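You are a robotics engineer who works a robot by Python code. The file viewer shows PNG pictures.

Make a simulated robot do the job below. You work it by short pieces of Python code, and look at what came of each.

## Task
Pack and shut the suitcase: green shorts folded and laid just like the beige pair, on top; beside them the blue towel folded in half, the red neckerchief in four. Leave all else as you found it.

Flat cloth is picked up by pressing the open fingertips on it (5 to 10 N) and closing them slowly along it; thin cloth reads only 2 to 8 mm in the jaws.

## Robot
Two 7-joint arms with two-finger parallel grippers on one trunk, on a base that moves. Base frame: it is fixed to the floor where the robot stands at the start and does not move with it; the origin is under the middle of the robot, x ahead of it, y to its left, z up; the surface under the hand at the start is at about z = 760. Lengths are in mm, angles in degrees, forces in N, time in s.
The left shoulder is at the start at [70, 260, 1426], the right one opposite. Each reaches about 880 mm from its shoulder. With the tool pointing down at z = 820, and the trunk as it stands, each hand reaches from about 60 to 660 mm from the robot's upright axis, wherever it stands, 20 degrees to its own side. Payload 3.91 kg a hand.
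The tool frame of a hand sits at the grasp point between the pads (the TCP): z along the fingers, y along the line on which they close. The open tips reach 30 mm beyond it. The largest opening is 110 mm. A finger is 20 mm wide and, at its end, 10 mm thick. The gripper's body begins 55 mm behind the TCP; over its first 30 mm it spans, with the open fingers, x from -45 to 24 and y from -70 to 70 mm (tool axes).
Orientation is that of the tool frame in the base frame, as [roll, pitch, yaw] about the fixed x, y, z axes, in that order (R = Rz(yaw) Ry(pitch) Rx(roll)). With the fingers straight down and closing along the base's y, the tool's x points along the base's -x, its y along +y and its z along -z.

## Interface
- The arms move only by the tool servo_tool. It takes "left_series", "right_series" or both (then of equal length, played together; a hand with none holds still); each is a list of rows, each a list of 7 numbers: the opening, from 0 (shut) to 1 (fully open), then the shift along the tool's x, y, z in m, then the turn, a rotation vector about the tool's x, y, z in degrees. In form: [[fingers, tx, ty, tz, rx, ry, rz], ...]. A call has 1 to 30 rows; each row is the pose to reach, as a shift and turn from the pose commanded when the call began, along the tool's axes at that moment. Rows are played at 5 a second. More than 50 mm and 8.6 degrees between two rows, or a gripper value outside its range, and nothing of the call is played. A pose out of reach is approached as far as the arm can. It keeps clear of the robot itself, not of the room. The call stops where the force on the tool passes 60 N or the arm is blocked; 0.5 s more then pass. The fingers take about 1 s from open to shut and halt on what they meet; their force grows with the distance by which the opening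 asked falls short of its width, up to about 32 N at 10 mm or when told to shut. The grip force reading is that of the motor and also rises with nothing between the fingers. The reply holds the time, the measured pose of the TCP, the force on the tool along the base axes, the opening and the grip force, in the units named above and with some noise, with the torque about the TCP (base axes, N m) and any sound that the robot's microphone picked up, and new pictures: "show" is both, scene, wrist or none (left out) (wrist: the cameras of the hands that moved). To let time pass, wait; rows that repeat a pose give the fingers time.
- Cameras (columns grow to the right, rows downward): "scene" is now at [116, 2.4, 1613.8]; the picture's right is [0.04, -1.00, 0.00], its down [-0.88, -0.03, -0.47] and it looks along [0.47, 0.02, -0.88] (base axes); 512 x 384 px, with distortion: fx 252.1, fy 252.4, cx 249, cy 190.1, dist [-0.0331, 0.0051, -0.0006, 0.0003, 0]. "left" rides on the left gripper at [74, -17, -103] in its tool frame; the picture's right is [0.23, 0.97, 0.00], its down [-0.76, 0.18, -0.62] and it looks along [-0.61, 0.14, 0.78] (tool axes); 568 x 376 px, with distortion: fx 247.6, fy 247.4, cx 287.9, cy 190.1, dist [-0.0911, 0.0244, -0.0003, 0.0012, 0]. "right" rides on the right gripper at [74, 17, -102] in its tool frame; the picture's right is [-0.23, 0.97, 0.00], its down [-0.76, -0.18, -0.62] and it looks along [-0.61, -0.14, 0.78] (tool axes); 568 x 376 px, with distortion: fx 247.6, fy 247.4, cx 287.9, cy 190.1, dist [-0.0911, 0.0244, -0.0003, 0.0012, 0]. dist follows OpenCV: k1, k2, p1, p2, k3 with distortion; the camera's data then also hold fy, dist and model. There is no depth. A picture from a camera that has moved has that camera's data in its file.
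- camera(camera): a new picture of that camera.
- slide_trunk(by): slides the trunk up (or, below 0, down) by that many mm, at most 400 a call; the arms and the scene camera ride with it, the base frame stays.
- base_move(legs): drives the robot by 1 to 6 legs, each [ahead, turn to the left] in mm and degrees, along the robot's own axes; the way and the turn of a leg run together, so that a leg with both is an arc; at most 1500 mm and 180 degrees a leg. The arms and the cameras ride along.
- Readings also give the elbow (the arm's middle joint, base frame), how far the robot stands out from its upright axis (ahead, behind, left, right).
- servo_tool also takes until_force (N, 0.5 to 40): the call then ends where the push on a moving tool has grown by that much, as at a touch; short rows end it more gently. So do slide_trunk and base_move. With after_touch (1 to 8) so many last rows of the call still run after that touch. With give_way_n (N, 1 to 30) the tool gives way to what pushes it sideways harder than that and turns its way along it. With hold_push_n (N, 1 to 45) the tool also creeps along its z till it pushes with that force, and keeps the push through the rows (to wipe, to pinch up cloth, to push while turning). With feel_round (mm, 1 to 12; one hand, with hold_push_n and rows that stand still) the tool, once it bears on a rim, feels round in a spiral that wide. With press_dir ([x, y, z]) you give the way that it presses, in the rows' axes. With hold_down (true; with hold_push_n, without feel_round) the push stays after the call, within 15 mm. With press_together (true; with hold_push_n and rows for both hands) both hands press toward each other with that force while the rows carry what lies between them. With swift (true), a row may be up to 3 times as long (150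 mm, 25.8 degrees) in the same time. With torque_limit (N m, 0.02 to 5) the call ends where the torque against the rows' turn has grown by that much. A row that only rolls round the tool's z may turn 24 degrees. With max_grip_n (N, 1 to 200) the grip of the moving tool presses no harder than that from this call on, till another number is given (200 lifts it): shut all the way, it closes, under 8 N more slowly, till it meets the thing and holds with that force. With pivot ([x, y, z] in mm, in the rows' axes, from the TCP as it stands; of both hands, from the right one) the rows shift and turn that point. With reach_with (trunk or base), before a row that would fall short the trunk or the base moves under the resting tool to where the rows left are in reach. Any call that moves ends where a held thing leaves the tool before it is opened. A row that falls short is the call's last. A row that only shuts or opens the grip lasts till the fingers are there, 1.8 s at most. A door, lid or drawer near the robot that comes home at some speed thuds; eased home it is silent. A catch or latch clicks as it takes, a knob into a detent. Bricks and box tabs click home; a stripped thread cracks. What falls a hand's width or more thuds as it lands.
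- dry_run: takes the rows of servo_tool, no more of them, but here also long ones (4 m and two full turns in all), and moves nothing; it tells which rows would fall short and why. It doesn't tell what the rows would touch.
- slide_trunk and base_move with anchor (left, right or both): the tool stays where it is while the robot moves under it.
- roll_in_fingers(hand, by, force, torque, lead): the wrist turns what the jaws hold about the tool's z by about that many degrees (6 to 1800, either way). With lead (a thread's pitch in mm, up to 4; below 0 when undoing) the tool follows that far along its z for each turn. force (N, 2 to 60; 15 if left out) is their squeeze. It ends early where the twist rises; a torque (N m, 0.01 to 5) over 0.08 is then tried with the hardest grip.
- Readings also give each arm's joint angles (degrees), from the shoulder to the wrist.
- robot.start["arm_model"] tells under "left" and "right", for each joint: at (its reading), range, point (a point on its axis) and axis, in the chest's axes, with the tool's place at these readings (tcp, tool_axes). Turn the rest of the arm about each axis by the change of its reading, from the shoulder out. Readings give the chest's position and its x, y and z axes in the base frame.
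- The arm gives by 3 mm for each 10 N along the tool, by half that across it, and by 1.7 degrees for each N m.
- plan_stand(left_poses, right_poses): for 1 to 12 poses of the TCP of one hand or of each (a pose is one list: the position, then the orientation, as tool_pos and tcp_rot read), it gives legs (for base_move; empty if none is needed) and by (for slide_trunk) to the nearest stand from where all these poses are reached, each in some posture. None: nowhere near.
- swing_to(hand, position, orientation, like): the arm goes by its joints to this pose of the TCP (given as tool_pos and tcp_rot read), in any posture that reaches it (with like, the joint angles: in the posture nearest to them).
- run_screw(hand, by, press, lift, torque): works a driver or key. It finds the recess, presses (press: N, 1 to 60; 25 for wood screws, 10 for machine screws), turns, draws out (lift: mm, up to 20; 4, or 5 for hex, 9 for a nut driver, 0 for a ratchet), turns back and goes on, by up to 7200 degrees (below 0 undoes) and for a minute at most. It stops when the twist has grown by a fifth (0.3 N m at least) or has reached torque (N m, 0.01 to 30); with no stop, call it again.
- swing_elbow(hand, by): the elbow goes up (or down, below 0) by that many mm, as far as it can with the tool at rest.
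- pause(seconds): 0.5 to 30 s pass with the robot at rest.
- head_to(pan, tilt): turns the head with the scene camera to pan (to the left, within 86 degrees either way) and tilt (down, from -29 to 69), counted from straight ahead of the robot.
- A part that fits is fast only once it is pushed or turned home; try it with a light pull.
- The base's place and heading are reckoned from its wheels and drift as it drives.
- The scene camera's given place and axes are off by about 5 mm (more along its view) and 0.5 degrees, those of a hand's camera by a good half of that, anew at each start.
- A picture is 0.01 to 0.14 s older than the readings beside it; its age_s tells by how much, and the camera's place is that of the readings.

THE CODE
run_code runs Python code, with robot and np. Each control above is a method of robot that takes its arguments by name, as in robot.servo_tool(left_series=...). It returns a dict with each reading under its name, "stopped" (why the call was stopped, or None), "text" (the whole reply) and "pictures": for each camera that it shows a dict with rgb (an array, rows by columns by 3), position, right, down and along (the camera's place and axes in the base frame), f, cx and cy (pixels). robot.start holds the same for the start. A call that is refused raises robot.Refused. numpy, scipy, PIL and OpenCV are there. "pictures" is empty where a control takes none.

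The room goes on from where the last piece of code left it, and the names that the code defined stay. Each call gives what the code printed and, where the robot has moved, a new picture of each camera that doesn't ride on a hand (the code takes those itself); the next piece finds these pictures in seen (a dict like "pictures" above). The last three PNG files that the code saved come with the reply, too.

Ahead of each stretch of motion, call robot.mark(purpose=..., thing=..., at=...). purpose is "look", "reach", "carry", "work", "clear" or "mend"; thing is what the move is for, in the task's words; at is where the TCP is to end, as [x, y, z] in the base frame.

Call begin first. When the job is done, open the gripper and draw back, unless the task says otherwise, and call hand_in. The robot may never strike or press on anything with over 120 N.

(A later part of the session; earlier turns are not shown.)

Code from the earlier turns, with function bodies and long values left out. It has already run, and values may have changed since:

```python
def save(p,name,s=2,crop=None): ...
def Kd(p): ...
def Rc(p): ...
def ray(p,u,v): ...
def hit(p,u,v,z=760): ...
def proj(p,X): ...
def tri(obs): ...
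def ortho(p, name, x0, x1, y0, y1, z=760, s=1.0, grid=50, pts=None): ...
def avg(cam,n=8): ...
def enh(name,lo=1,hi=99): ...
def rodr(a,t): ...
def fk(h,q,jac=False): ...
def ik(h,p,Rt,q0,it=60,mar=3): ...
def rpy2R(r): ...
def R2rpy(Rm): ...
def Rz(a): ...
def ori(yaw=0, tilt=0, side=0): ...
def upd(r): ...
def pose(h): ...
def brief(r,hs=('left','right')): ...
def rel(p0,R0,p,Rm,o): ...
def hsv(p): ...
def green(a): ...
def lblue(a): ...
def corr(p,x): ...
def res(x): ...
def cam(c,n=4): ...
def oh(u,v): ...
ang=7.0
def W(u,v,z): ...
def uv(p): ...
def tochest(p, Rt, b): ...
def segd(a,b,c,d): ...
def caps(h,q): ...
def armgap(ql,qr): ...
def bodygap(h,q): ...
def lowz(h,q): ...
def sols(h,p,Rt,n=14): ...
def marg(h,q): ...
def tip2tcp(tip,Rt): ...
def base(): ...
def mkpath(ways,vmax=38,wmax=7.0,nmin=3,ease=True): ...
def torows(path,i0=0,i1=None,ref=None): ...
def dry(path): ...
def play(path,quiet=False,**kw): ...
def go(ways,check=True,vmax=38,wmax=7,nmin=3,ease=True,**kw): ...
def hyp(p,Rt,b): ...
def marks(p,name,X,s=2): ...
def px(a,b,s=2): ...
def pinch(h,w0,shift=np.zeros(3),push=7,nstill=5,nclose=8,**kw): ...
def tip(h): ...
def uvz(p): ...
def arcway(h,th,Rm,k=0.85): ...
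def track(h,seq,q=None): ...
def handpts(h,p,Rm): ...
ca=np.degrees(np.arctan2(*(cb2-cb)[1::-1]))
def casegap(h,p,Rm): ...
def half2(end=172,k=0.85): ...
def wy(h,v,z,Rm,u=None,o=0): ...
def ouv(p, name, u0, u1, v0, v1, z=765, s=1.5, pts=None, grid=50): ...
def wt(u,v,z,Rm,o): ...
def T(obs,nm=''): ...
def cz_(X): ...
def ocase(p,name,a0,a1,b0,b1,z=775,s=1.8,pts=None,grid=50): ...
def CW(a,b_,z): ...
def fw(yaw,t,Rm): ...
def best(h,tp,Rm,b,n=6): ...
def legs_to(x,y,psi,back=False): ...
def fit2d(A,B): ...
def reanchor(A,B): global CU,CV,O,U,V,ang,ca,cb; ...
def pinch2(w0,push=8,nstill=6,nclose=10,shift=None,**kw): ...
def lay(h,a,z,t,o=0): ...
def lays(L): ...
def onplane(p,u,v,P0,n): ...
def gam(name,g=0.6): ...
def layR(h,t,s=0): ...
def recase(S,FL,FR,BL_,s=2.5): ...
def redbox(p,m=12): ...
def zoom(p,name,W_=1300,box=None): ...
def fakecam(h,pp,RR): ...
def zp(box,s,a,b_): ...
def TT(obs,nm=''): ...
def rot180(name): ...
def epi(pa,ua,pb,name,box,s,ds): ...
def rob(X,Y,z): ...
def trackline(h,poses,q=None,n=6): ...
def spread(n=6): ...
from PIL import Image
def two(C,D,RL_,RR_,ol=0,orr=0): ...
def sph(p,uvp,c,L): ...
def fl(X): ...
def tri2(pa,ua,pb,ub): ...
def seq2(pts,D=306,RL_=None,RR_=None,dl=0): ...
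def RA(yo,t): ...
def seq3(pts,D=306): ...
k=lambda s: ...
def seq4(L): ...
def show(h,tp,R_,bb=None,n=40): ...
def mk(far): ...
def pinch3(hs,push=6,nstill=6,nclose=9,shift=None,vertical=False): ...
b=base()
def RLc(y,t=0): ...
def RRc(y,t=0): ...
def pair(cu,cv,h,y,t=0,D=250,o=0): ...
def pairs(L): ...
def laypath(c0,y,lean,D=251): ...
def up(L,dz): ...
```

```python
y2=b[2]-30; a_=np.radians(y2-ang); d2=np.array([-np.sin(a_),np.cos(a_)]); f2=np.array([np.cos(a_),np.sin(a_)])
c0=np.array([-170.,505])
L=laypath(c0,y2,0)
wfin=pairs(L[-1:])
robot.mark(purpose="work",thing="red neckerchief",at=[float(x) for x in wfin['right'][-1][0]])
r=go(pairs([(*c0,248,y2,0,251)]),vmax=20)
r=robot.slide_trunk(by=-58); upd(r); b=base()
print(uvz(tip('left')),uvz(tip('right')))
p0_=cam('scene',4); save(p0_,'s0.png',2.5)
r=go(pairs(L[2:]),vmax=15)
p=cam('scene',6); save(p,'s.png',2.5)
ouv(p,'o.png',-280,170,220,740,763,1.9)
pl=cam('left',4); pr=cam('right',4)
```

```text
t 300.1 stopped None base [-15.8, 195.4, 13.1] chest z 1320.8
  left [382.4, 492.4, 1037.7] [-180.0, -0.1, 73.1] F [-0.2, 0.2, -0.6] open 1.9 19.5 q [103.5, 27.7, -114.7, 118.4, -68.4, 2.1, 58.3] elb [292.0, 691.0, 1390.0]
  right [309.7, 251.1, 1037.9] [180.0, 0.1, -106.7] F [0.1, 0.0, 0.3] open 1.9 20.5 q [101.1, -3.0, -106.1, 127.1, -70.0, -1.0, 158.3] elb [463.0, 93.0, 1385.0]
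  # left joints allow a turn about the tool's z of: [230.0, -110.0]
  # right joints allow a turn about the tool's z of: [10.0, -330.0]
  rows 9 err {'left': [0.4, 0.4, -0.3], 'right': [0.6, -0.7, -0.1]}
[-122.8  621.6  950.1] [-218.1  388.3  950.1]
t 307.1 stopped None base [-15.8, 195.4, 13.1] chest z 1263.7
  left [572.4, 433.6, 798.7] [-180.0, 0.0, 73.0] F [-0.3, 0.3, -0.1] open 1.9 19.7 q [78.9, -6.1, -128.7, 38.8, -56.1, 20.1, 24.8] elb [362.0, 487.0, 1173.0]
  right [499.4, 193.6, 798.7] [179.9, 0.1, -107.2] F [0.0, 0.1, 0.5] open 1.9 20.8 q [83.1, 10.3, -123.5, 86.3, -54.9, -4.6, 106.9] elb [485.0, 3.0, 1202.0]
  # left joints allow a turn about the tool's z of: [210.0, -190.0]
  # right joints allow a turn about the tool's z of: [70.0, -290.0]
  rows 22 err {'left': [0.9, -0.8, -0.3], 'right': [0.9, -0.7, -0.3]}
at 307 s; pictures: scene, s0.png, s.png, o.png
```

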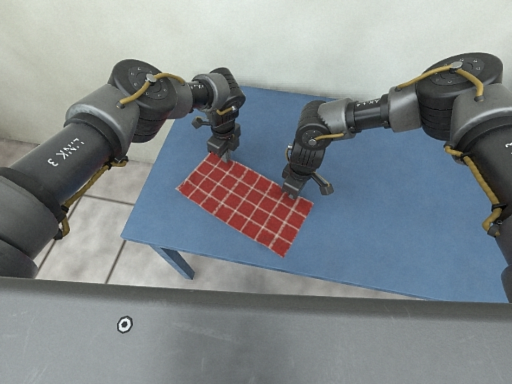

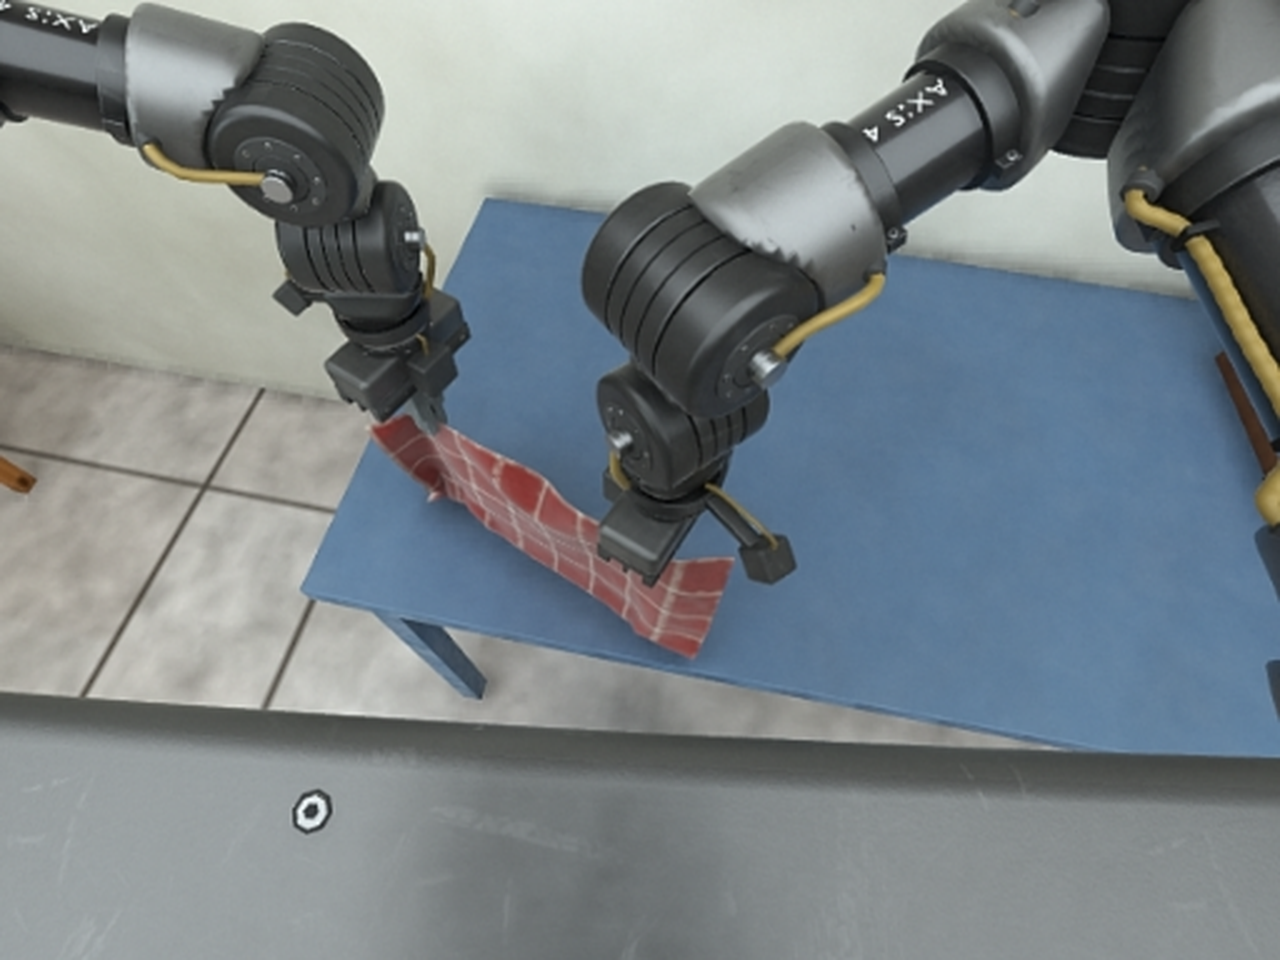

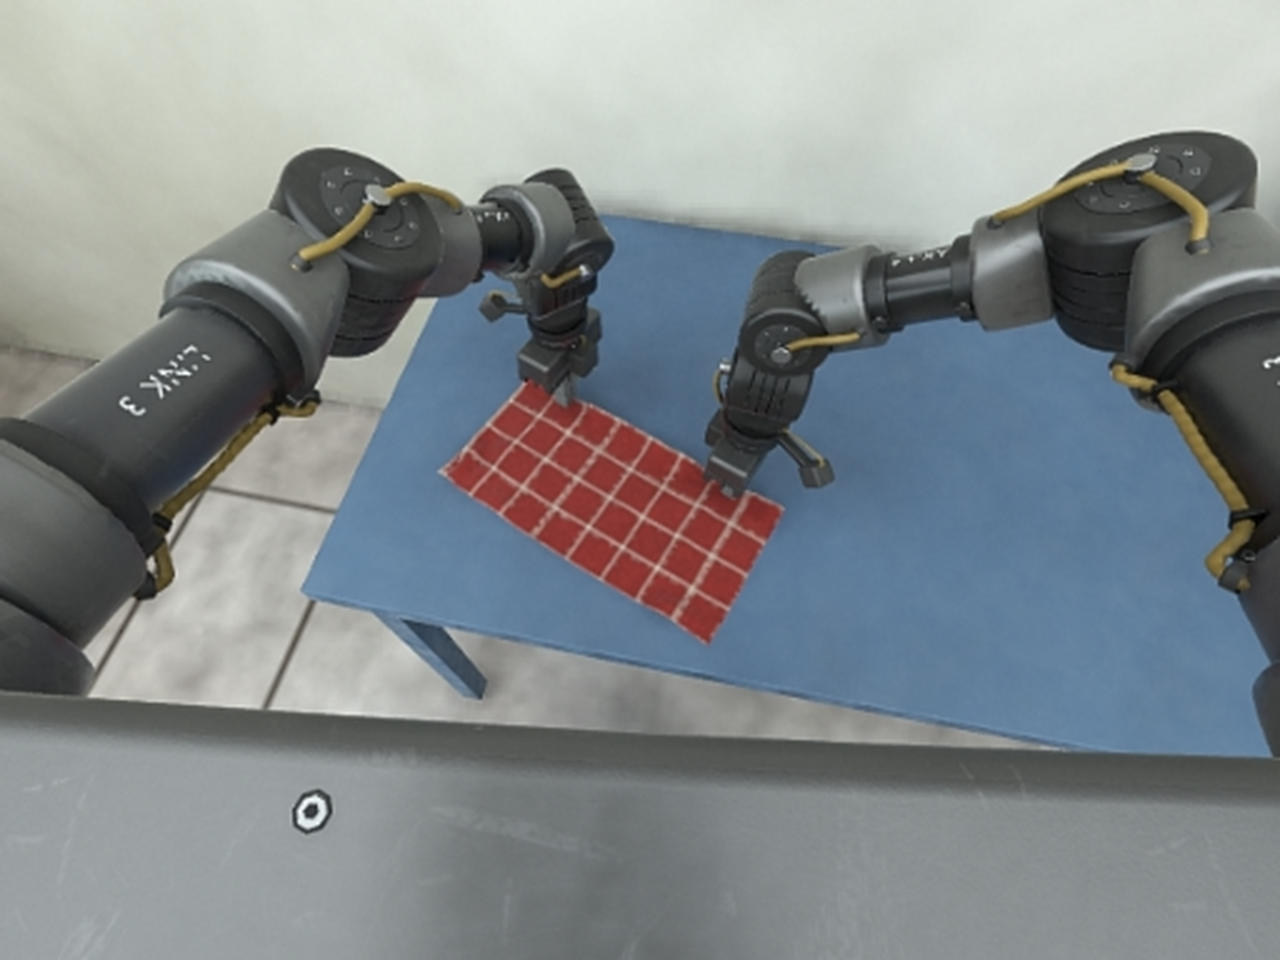

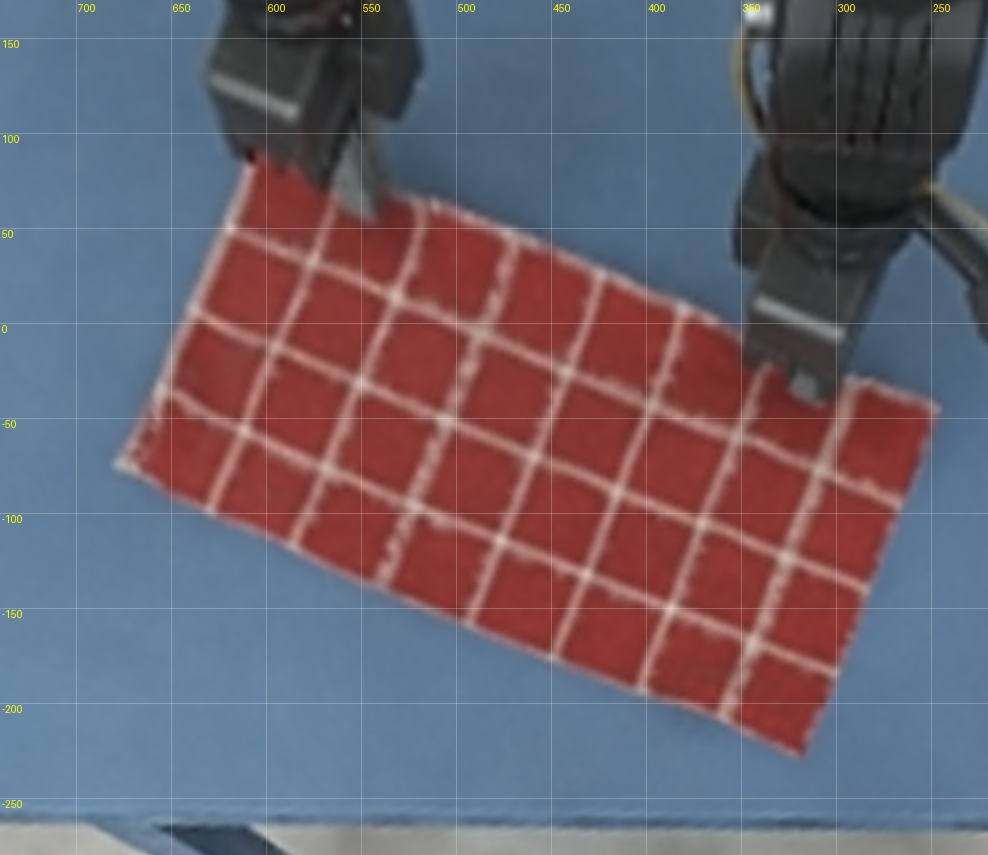

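```python
cF=c0+f2*198
wrel=pairs([(*(cF+f2*2),8,y2,0,251,16),(*(cF+f2*18),8,y2,0,251,24),(*(cF+f2*18),45,y2,0,251,36)])
robot.mark(purpose="clear",thing="red neckerchief",at=[float(x) for x in wrel['right'][-1][0]])
r=go(wrel,vmax=9)
p=cam('scene',6)
ouv(p,'o.png',-280,170,220,740,763,1.9)
pl=cam('left',4); pr=cam('right',4); save(pl,'l.png',2); save(pr,'r.png',2)
```

```text
t 309.1 stopped None base [-15.8, 195.4, 13.1] chest z 1261.4
  left [589.0, 429.2, 835.3] [-179.9, 0.0, 73.1] F [0.2, 0.4, 0.0] open 35.7 0.0 q [81.3, -8.0, -125.9, 34.3, -61.6, 22.4, 20.6] elb [366.0, 474.0, 1188.0]
  right [515.5, 188.9, 834.4] [-180.0, -0.1, -106.6] F [0.1, 0.3, 0.3] open 35.9 0.0 q [88.0, 11.6, -123.3, 88.5, -56.3, -1.1, 106.9] elb [490.0, -4.0, 1231.0]
  # left joints allow a turn about the tool's z of: [210.0, -170.0]
  # right joints allow a turn about the tool's z of: [70.0, -290.0]
  rows 8 err {'left': [0.3, 0.0, 0.3], 'right': [-0.2, -0.1, -0.6]}
at 309 s; pictures: scene, o.png, l.png, r.png
```

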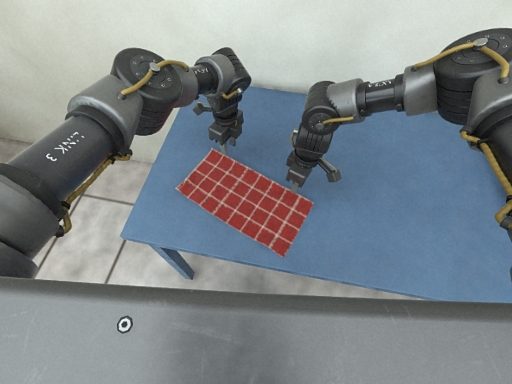

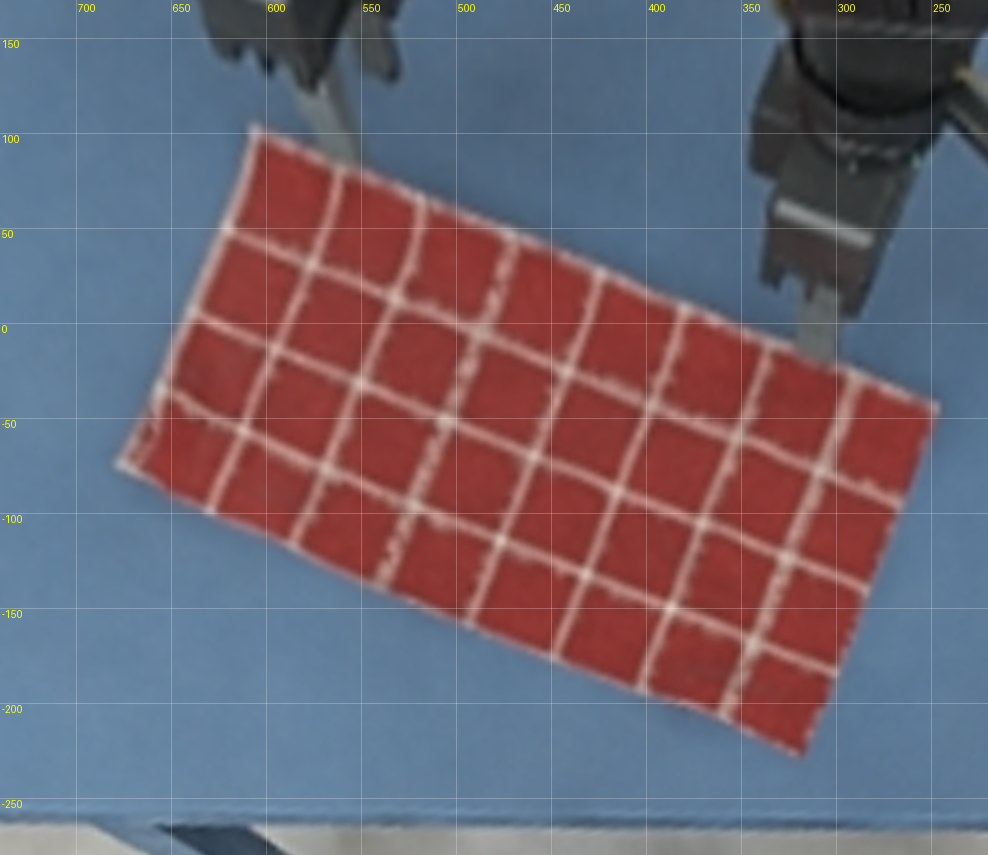

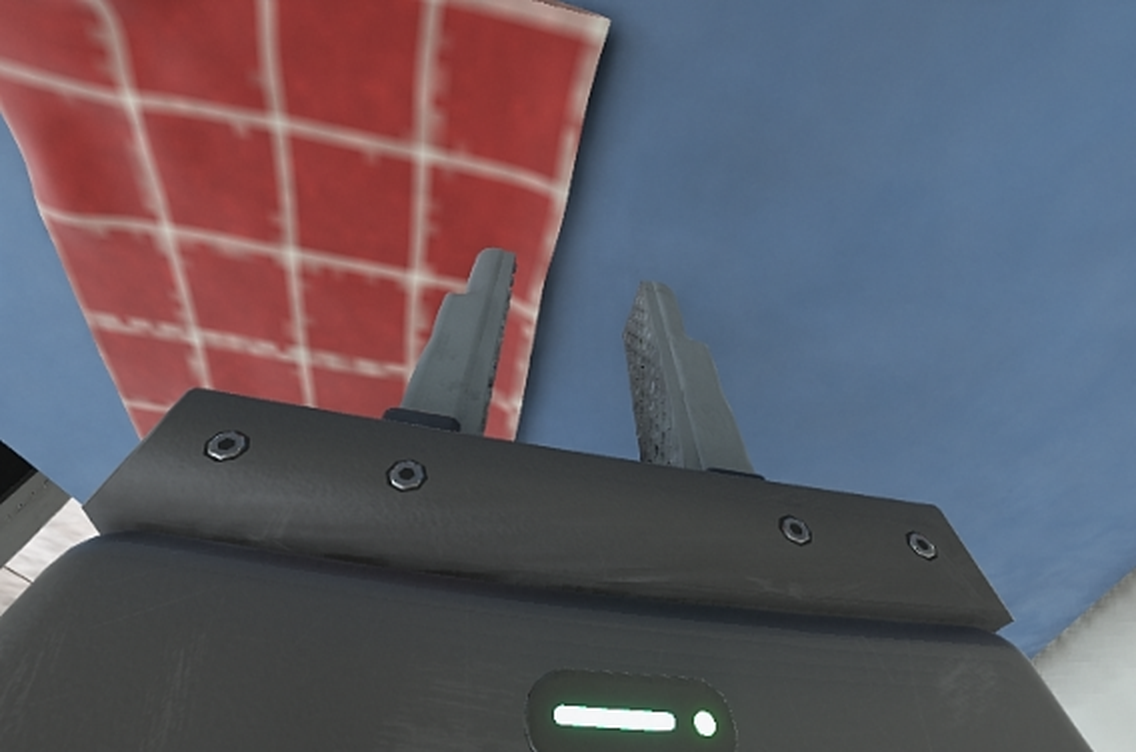

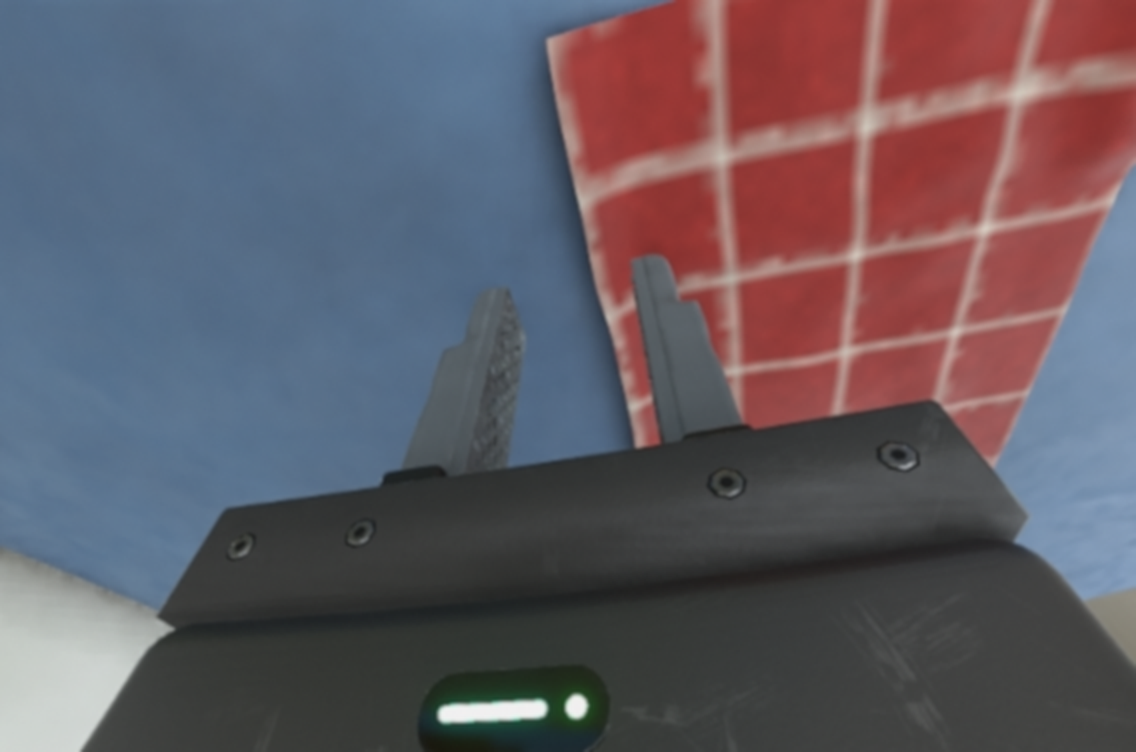

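```python
c3=np.array([-63.5,461.]); y3=ang-21.2
def pair2(cu,cv,h,y,o=0,D=112,tn=12,tf=9,dz=1.5):
    a_=np.radians(y-ang); f=np.array([np.cos(a_),np.sin(a_)]); c=np.array([cu,cv],float)
    return wt(*(c-f*D/2),760+h+dz,ori(y,tn),o), wt(*(c+f*D/2),760+h+dz,ori(y+180,tf),o)
def pairs2(L):
    q=[pair2(*x) for x in L]
    return {'left':[a for a,_ in q],'right':[c for _,c in q]}
a_=np.radians(y3-ang); f3=np.array([np.cos(a_),np.sin(a_)]); d3=np.array([-f3[1],f3[0]])
wp=pairs2([(*c3,40,y3,48),(*c3,15,y3,48)])
pn,pf=c3-f3*56,c3+f3*56
wp['left'].insert(0,wt(*(pn+d3*70+f3*10),830,ori(y3-20,10),46))
wp['right'].insert(0,wt(*(pf-d3*60+f3*10),830,ori(y3+160,7),46))
print(dry(mkpath(wp,24,8)))
cc=uv(rob(480,0,0)); print(cc)
wl=pairs2([(*c3,130,y3),(*(c3*.7+cc*.3),225,y3-15),(*(c3*.3+cc*.7),280,y3-40),(*cc,305,b[2]-90)])
print(dry(mkpath({h:wp[h]+wl[h] for h in wp},45,8.4)))
print(CW(0,0,0),CW(-340,450,0),cz_(np.array([430,-1215,0.])),cz_(W(-262,-900,760)),cz_(W(-262,-1300,760)),ca)
```

```text
every row is in reach
[-70.5965392  427.72030496]
every row is in reach
[ 515.24904774 -493.60930062    0.        ] [ 244.40195114 -988.32320811    0.        ] [-189.4  701.3    0. ] [-208.1  517.2  760. ] [-229.3  916.6  760. ] 8.373149625945342
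at 309 s; pictures: scene
```

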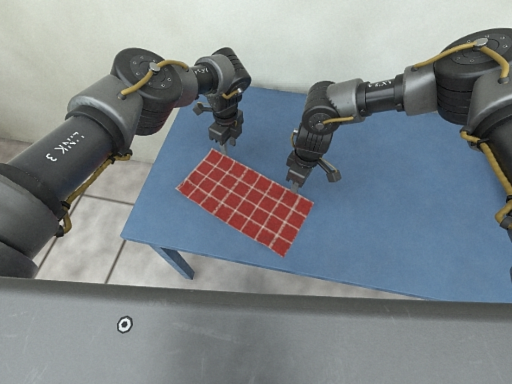

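```python
robot.mark(purpose="reach",thing="red neckerchief",at=[float(x) for x in wp['right'][-1][0]])
r=go(wp,vmax=22,wmax=8)
print(uvz(tip('left')),uvz(tip('right')),pn,pf)
p=cam('scene',4); save(p,'s.png',2.5)
pl=cam('left',4); pr=cam('right',4)
ouv(pl,'l.png',-200,0,380,580,763,4,[W(*pn,763),tip('left')*[1,1,0]+[0,0,763]],20)
ouv(pr,'r.png',-100,100,340,540,763,4,[W(*pf,763)],20)
```

```text
t 313.0 stopped None base [-15.8, 195.4, 13.1] chest z 1262.1
  left [395.4, 354.5, 805.8] [179.9, 12.0, 164.1] F [0.2, 0.0, -0.2] open 48.6 0.0 q [71.4, 12.2, -106.3, 102.5, -67.1, -32.4, 147.5] elb [326.0, 597.0, 1134.0]
  right [514.0, 321.3, 806.4] [179.8, 8.9, -16.0] F [0.4, 0.2, 0.2] open 48.8 0.0 q [80.9, -9.7, -125.1, 52.9, -56.1, 20.7, 8.5] elb [444.0, 129.0, 1187.0]
  # left joints allow a turn about the tool's z of: [330.0, -30.0]
  # right joints allow a turn about the tool's z of: [190.0, -200.0]
  rows 17 err {'left': [-0.4, -0.5, -0.0], 'right': [-0.1, -0.1, 0.3]}
[-116.1  480.8  776.5] [-11.3 440.5 776.8] [-115.71013287  481.25097592] [-11.28986713 440.74902408]
at 313 s; pictures: scene, s.png, l.png, r.png
```

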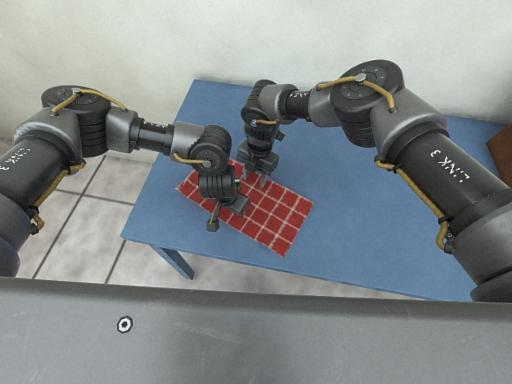

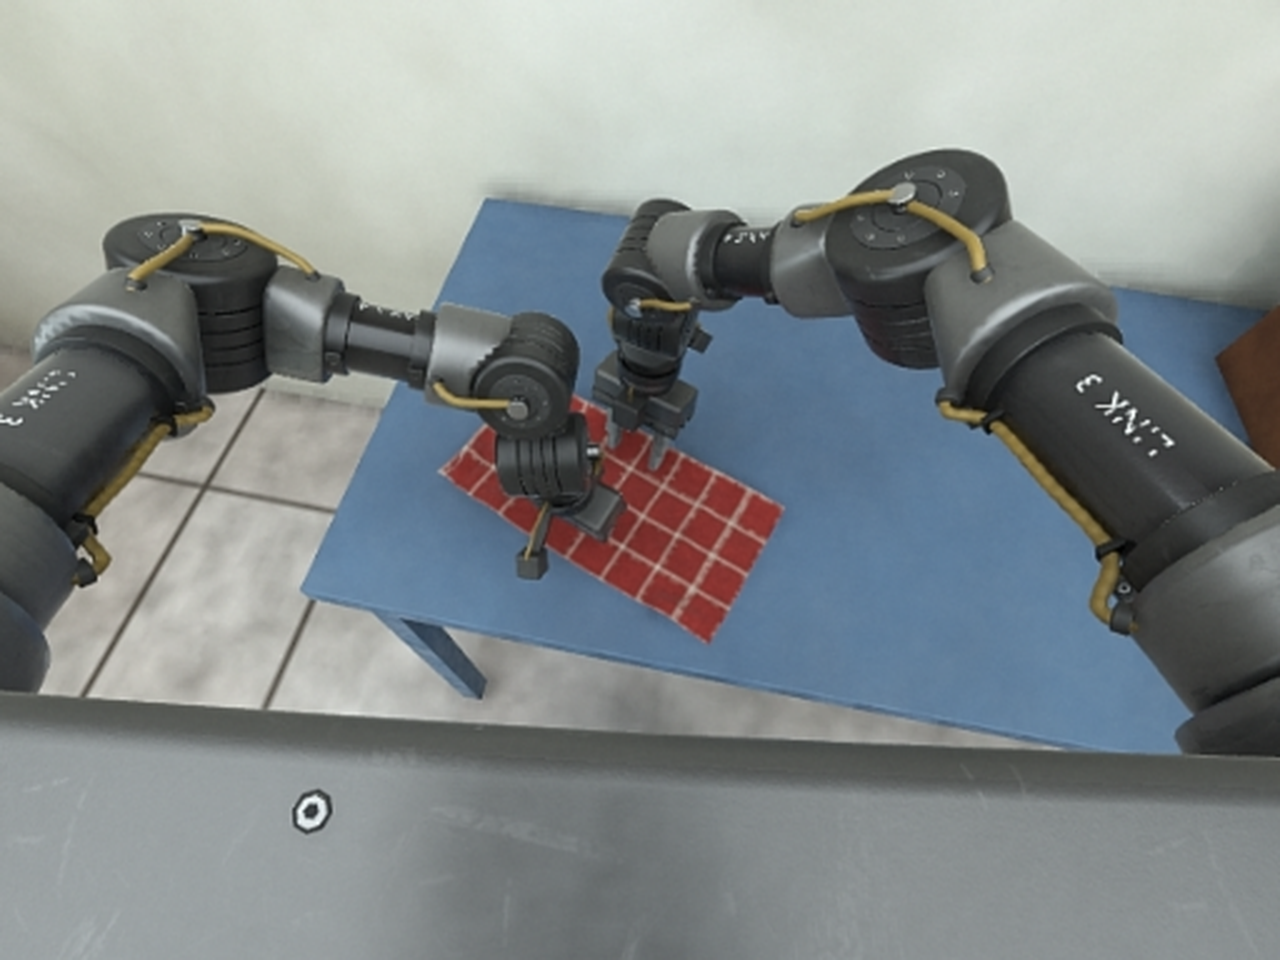

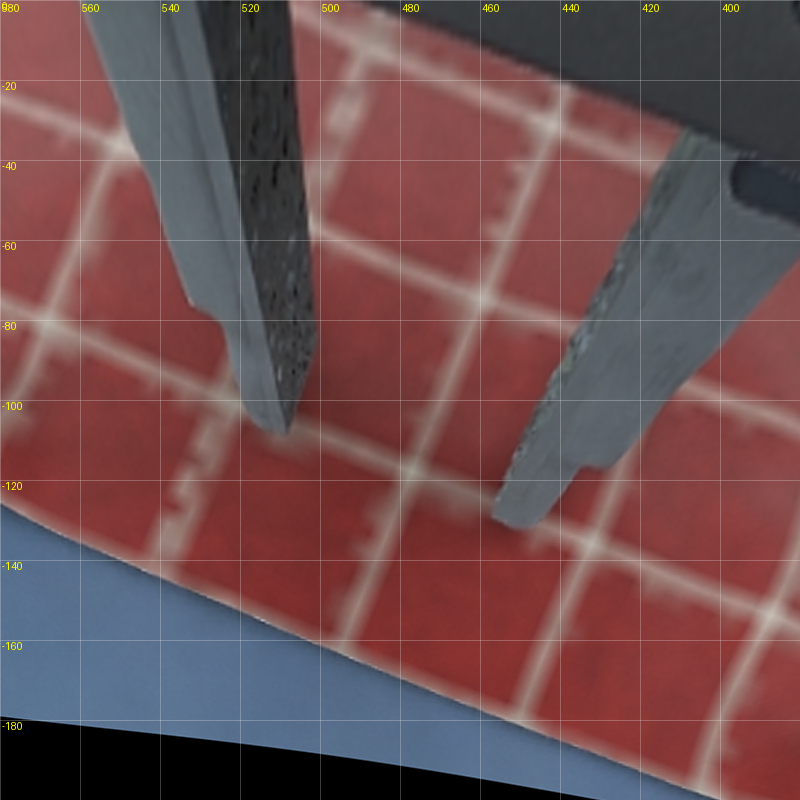

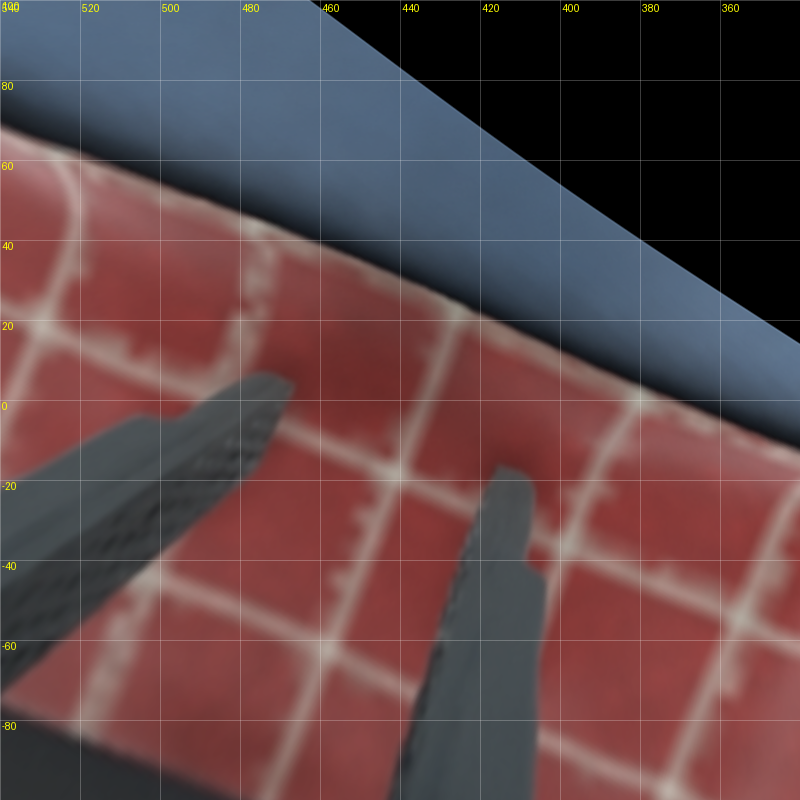

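```python
robot.mark(purpose="work",thing="red neckerchief",at=[float(x) for x in wp['right'][-1][0]])
r=pinch3(('left','right'),7,5,10)
print(uvz(tip('left')),uvz(tip('right')))
pl=cam('left',4); pr=cam('right',4); save(pl,'l.png',2); save(pr,'r.png',2)
```

```text
t 322.4 stopped None base [-15.8, 195.4, 13.1] chest z 1262.1
  left [398.0, 353.9, 792.8] [-179.7, 12.3, 164.3] F [-0.6, 0.2, 6.6] open 1.9 31.7 q [69.7, 12.5, -106.2, 100.0, -64.9, -33.1, 144.2] elb [322.0, 597.0, 1124.0]
  right [511.5, 322.4, 792.8] [-179.9, 8.8, -16.2] F [-0.1, -0.1, 6.3] open 1.9 31.5 q [79.1, -10.4, -125.7, 50.8, -55.2, 20.3, 7.9] elb [440.0, 132.0, 1175.0]
  # left joints allow a turn about the tool's z of: [330.0, -30.0]
  # right joints allow a turn about the tool's z of: [200.0, -190.0]
[-113.5  479.8  763.5] [-13.6 442.  763.2]
at 322 s; pictures: scene, l.png, r.png
```

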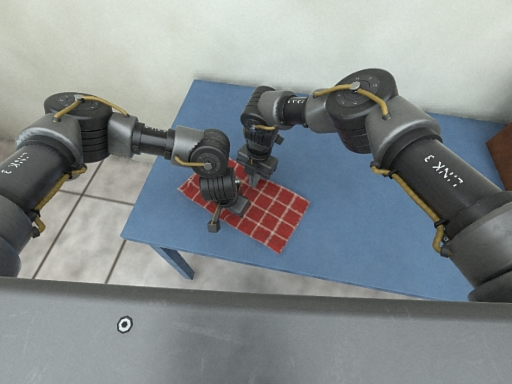

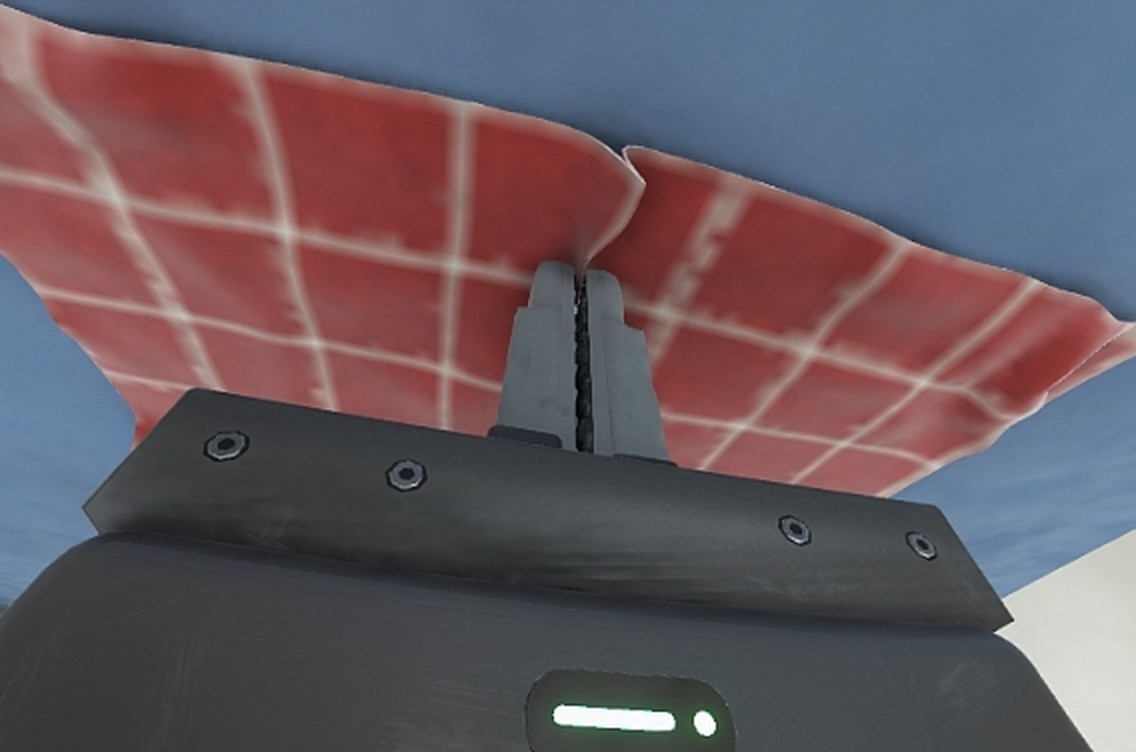

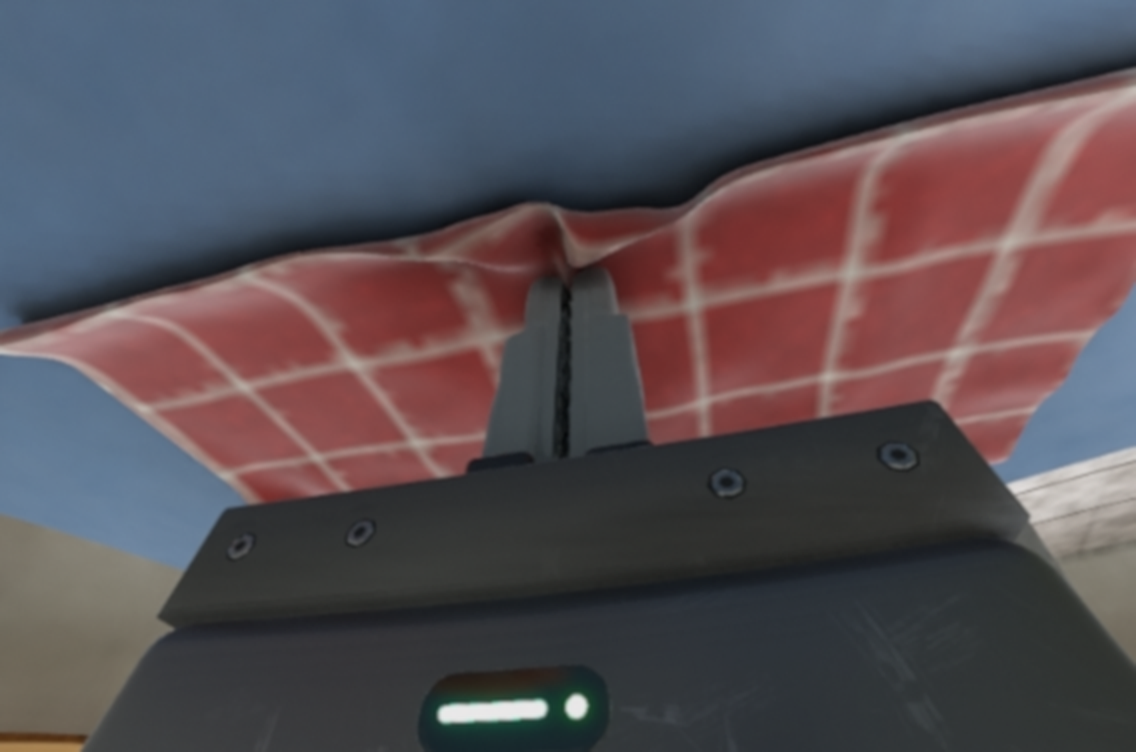

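```python
wl=pairs2([(*c3,30,y3,0,107),(*c3,125,y3,0,107)])
robot.mark(purpose="carry",thing="red neckerchief",at=[float(x) for x in CW(203,508,810)])
r=go(wl,vmax=18)
p=cam('scene',4); save(p,'s.png',2.5)
pl=cam('left',4); pr=cam('right',4); save(pl,'l.png',2); save(pr,'r.png',2)
```

```text
t 324.6 stopped None base [-15.8, 195.4, 13.1] chest z 1262.3
  left [398.5, 354.3, 913.5] [179.8, 12.0, 164.2] F [0.4, 0.3, -0.3] open 1.9 31.9 q [88.0, 10.8, -106.9, 114.9, -71.7, -20.6, 163.3] elb [351.0, 593.0, 1240.0]
  right [512.3, 322.2, 912.8] [179.9, 9.1, -15.7] F [0.0, 0.6, 0.2] open 1.9 32.0 q [92.2, -4.8, -116.8, 67.1, -63.6, 21.2, 13.6] elb [464.0, 103.0, 1263.0]
  # left joints allow a turn about the tool's z of: [340.0, -10.0]
  # right joints allow a turn about the tool's z of: [170.0, -210.0]
  rows 9 err {'left': [0.3, -0.0, -2.3], 'right': [0.6, 0.1, -3.3]}
at 325 s; pictures: scene, s.png, l.png, r.png
```

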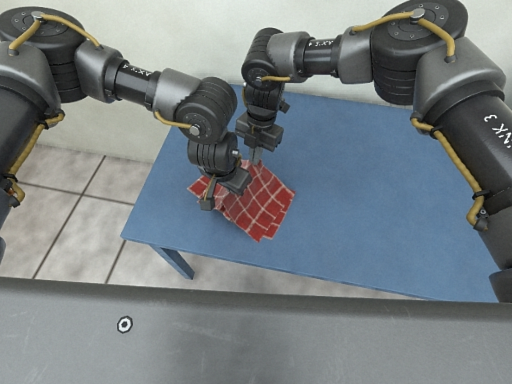

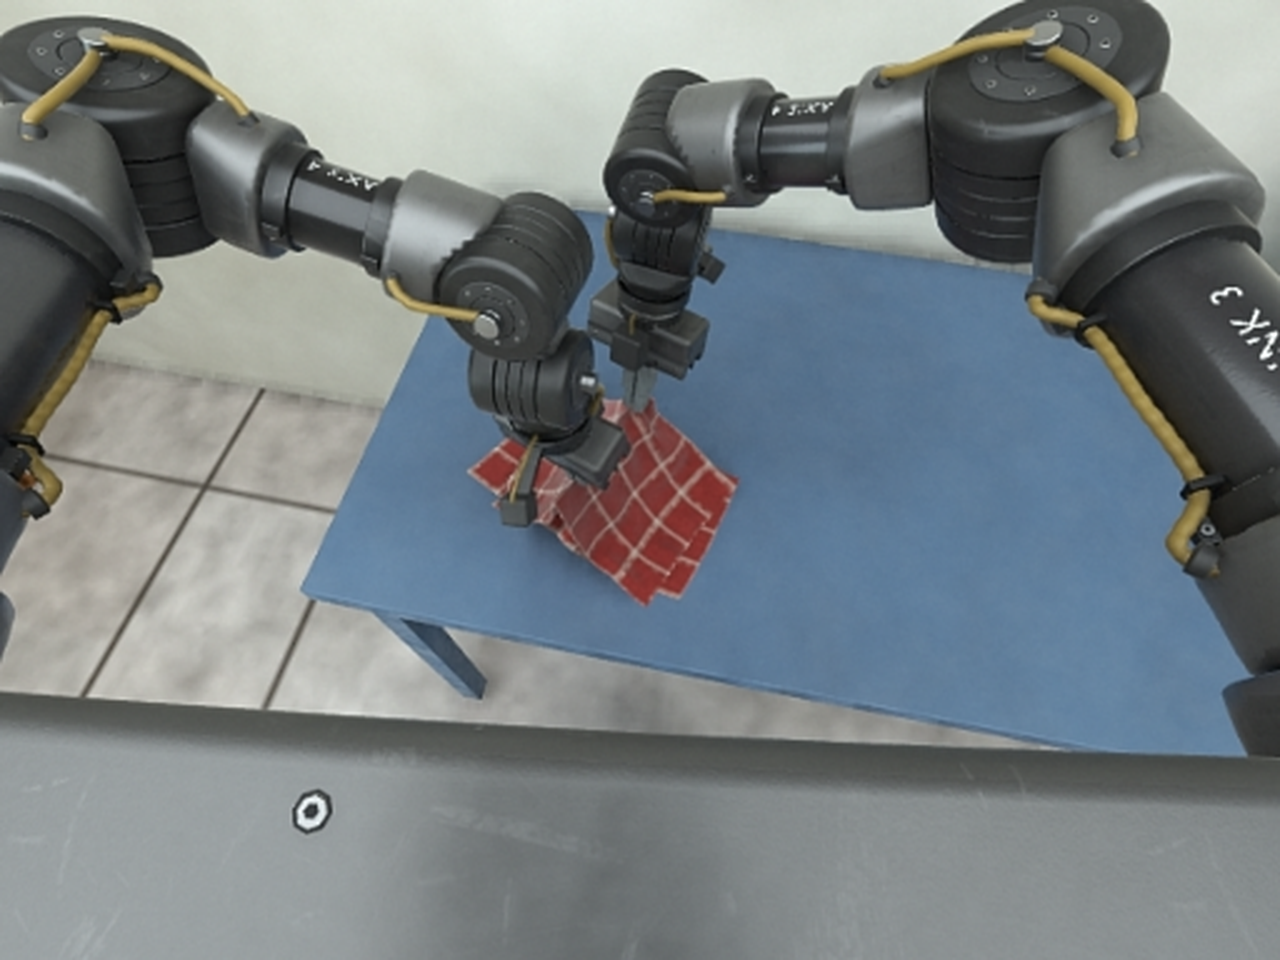

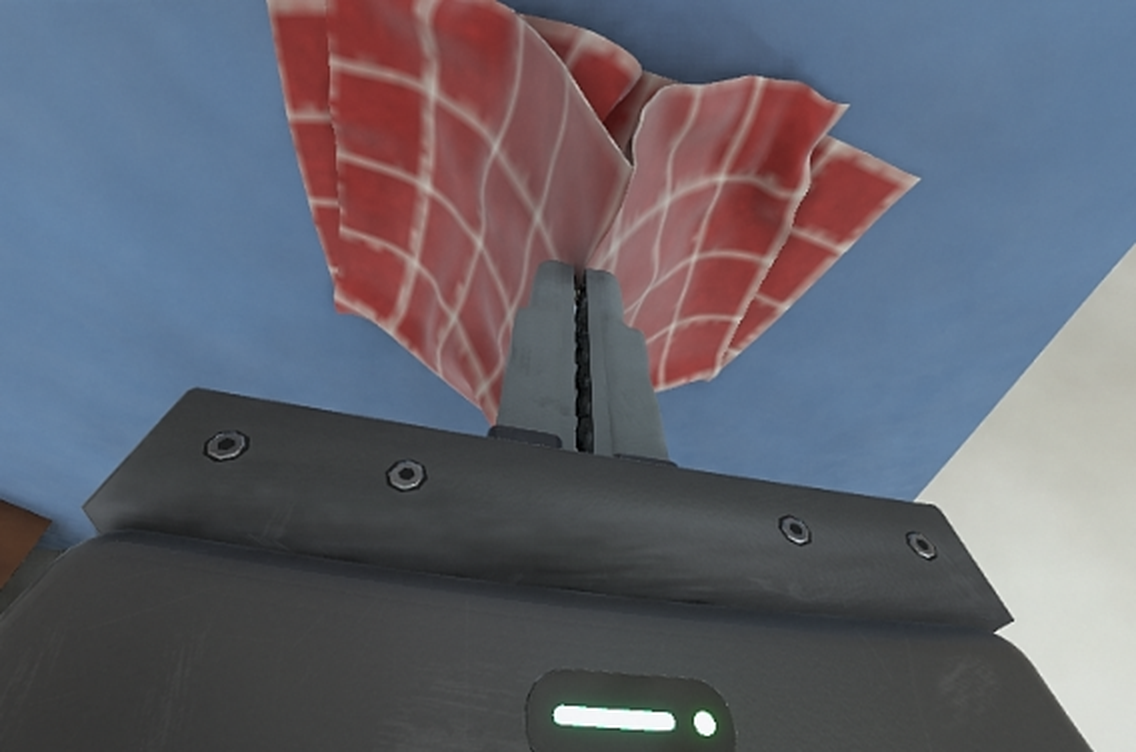

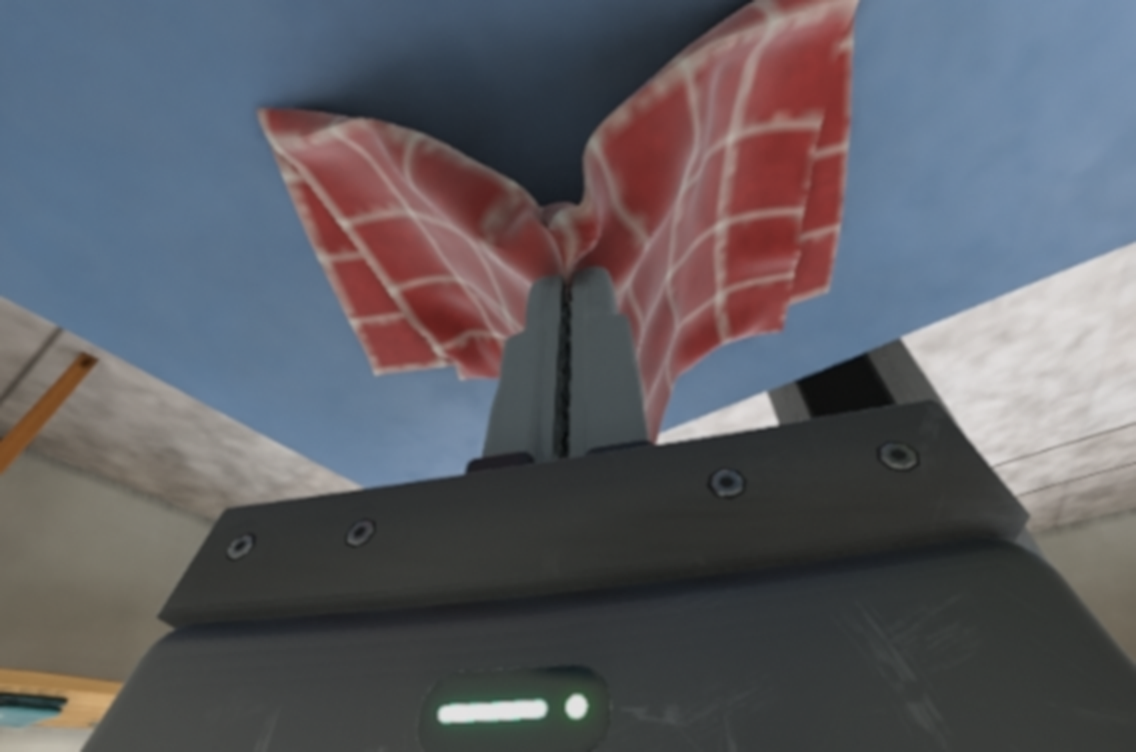

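```python
pl=cam('left',8); pr=cam('right',8)
ouv(pr,'r.png',-220,130,260,660,763,2.6,None,50)
ouv(pl,'l.png',-220,130,260,660,763,2.6,None,50)
im=Image.fromarray(pr['rgb'].astype(np.uint8)).crop((120,0,440,230)).resize((1280,920),Image.BICUBIC); im.save('z.png')
```

```text
at 325 s; pictures: r.png, l.png, z.png
```

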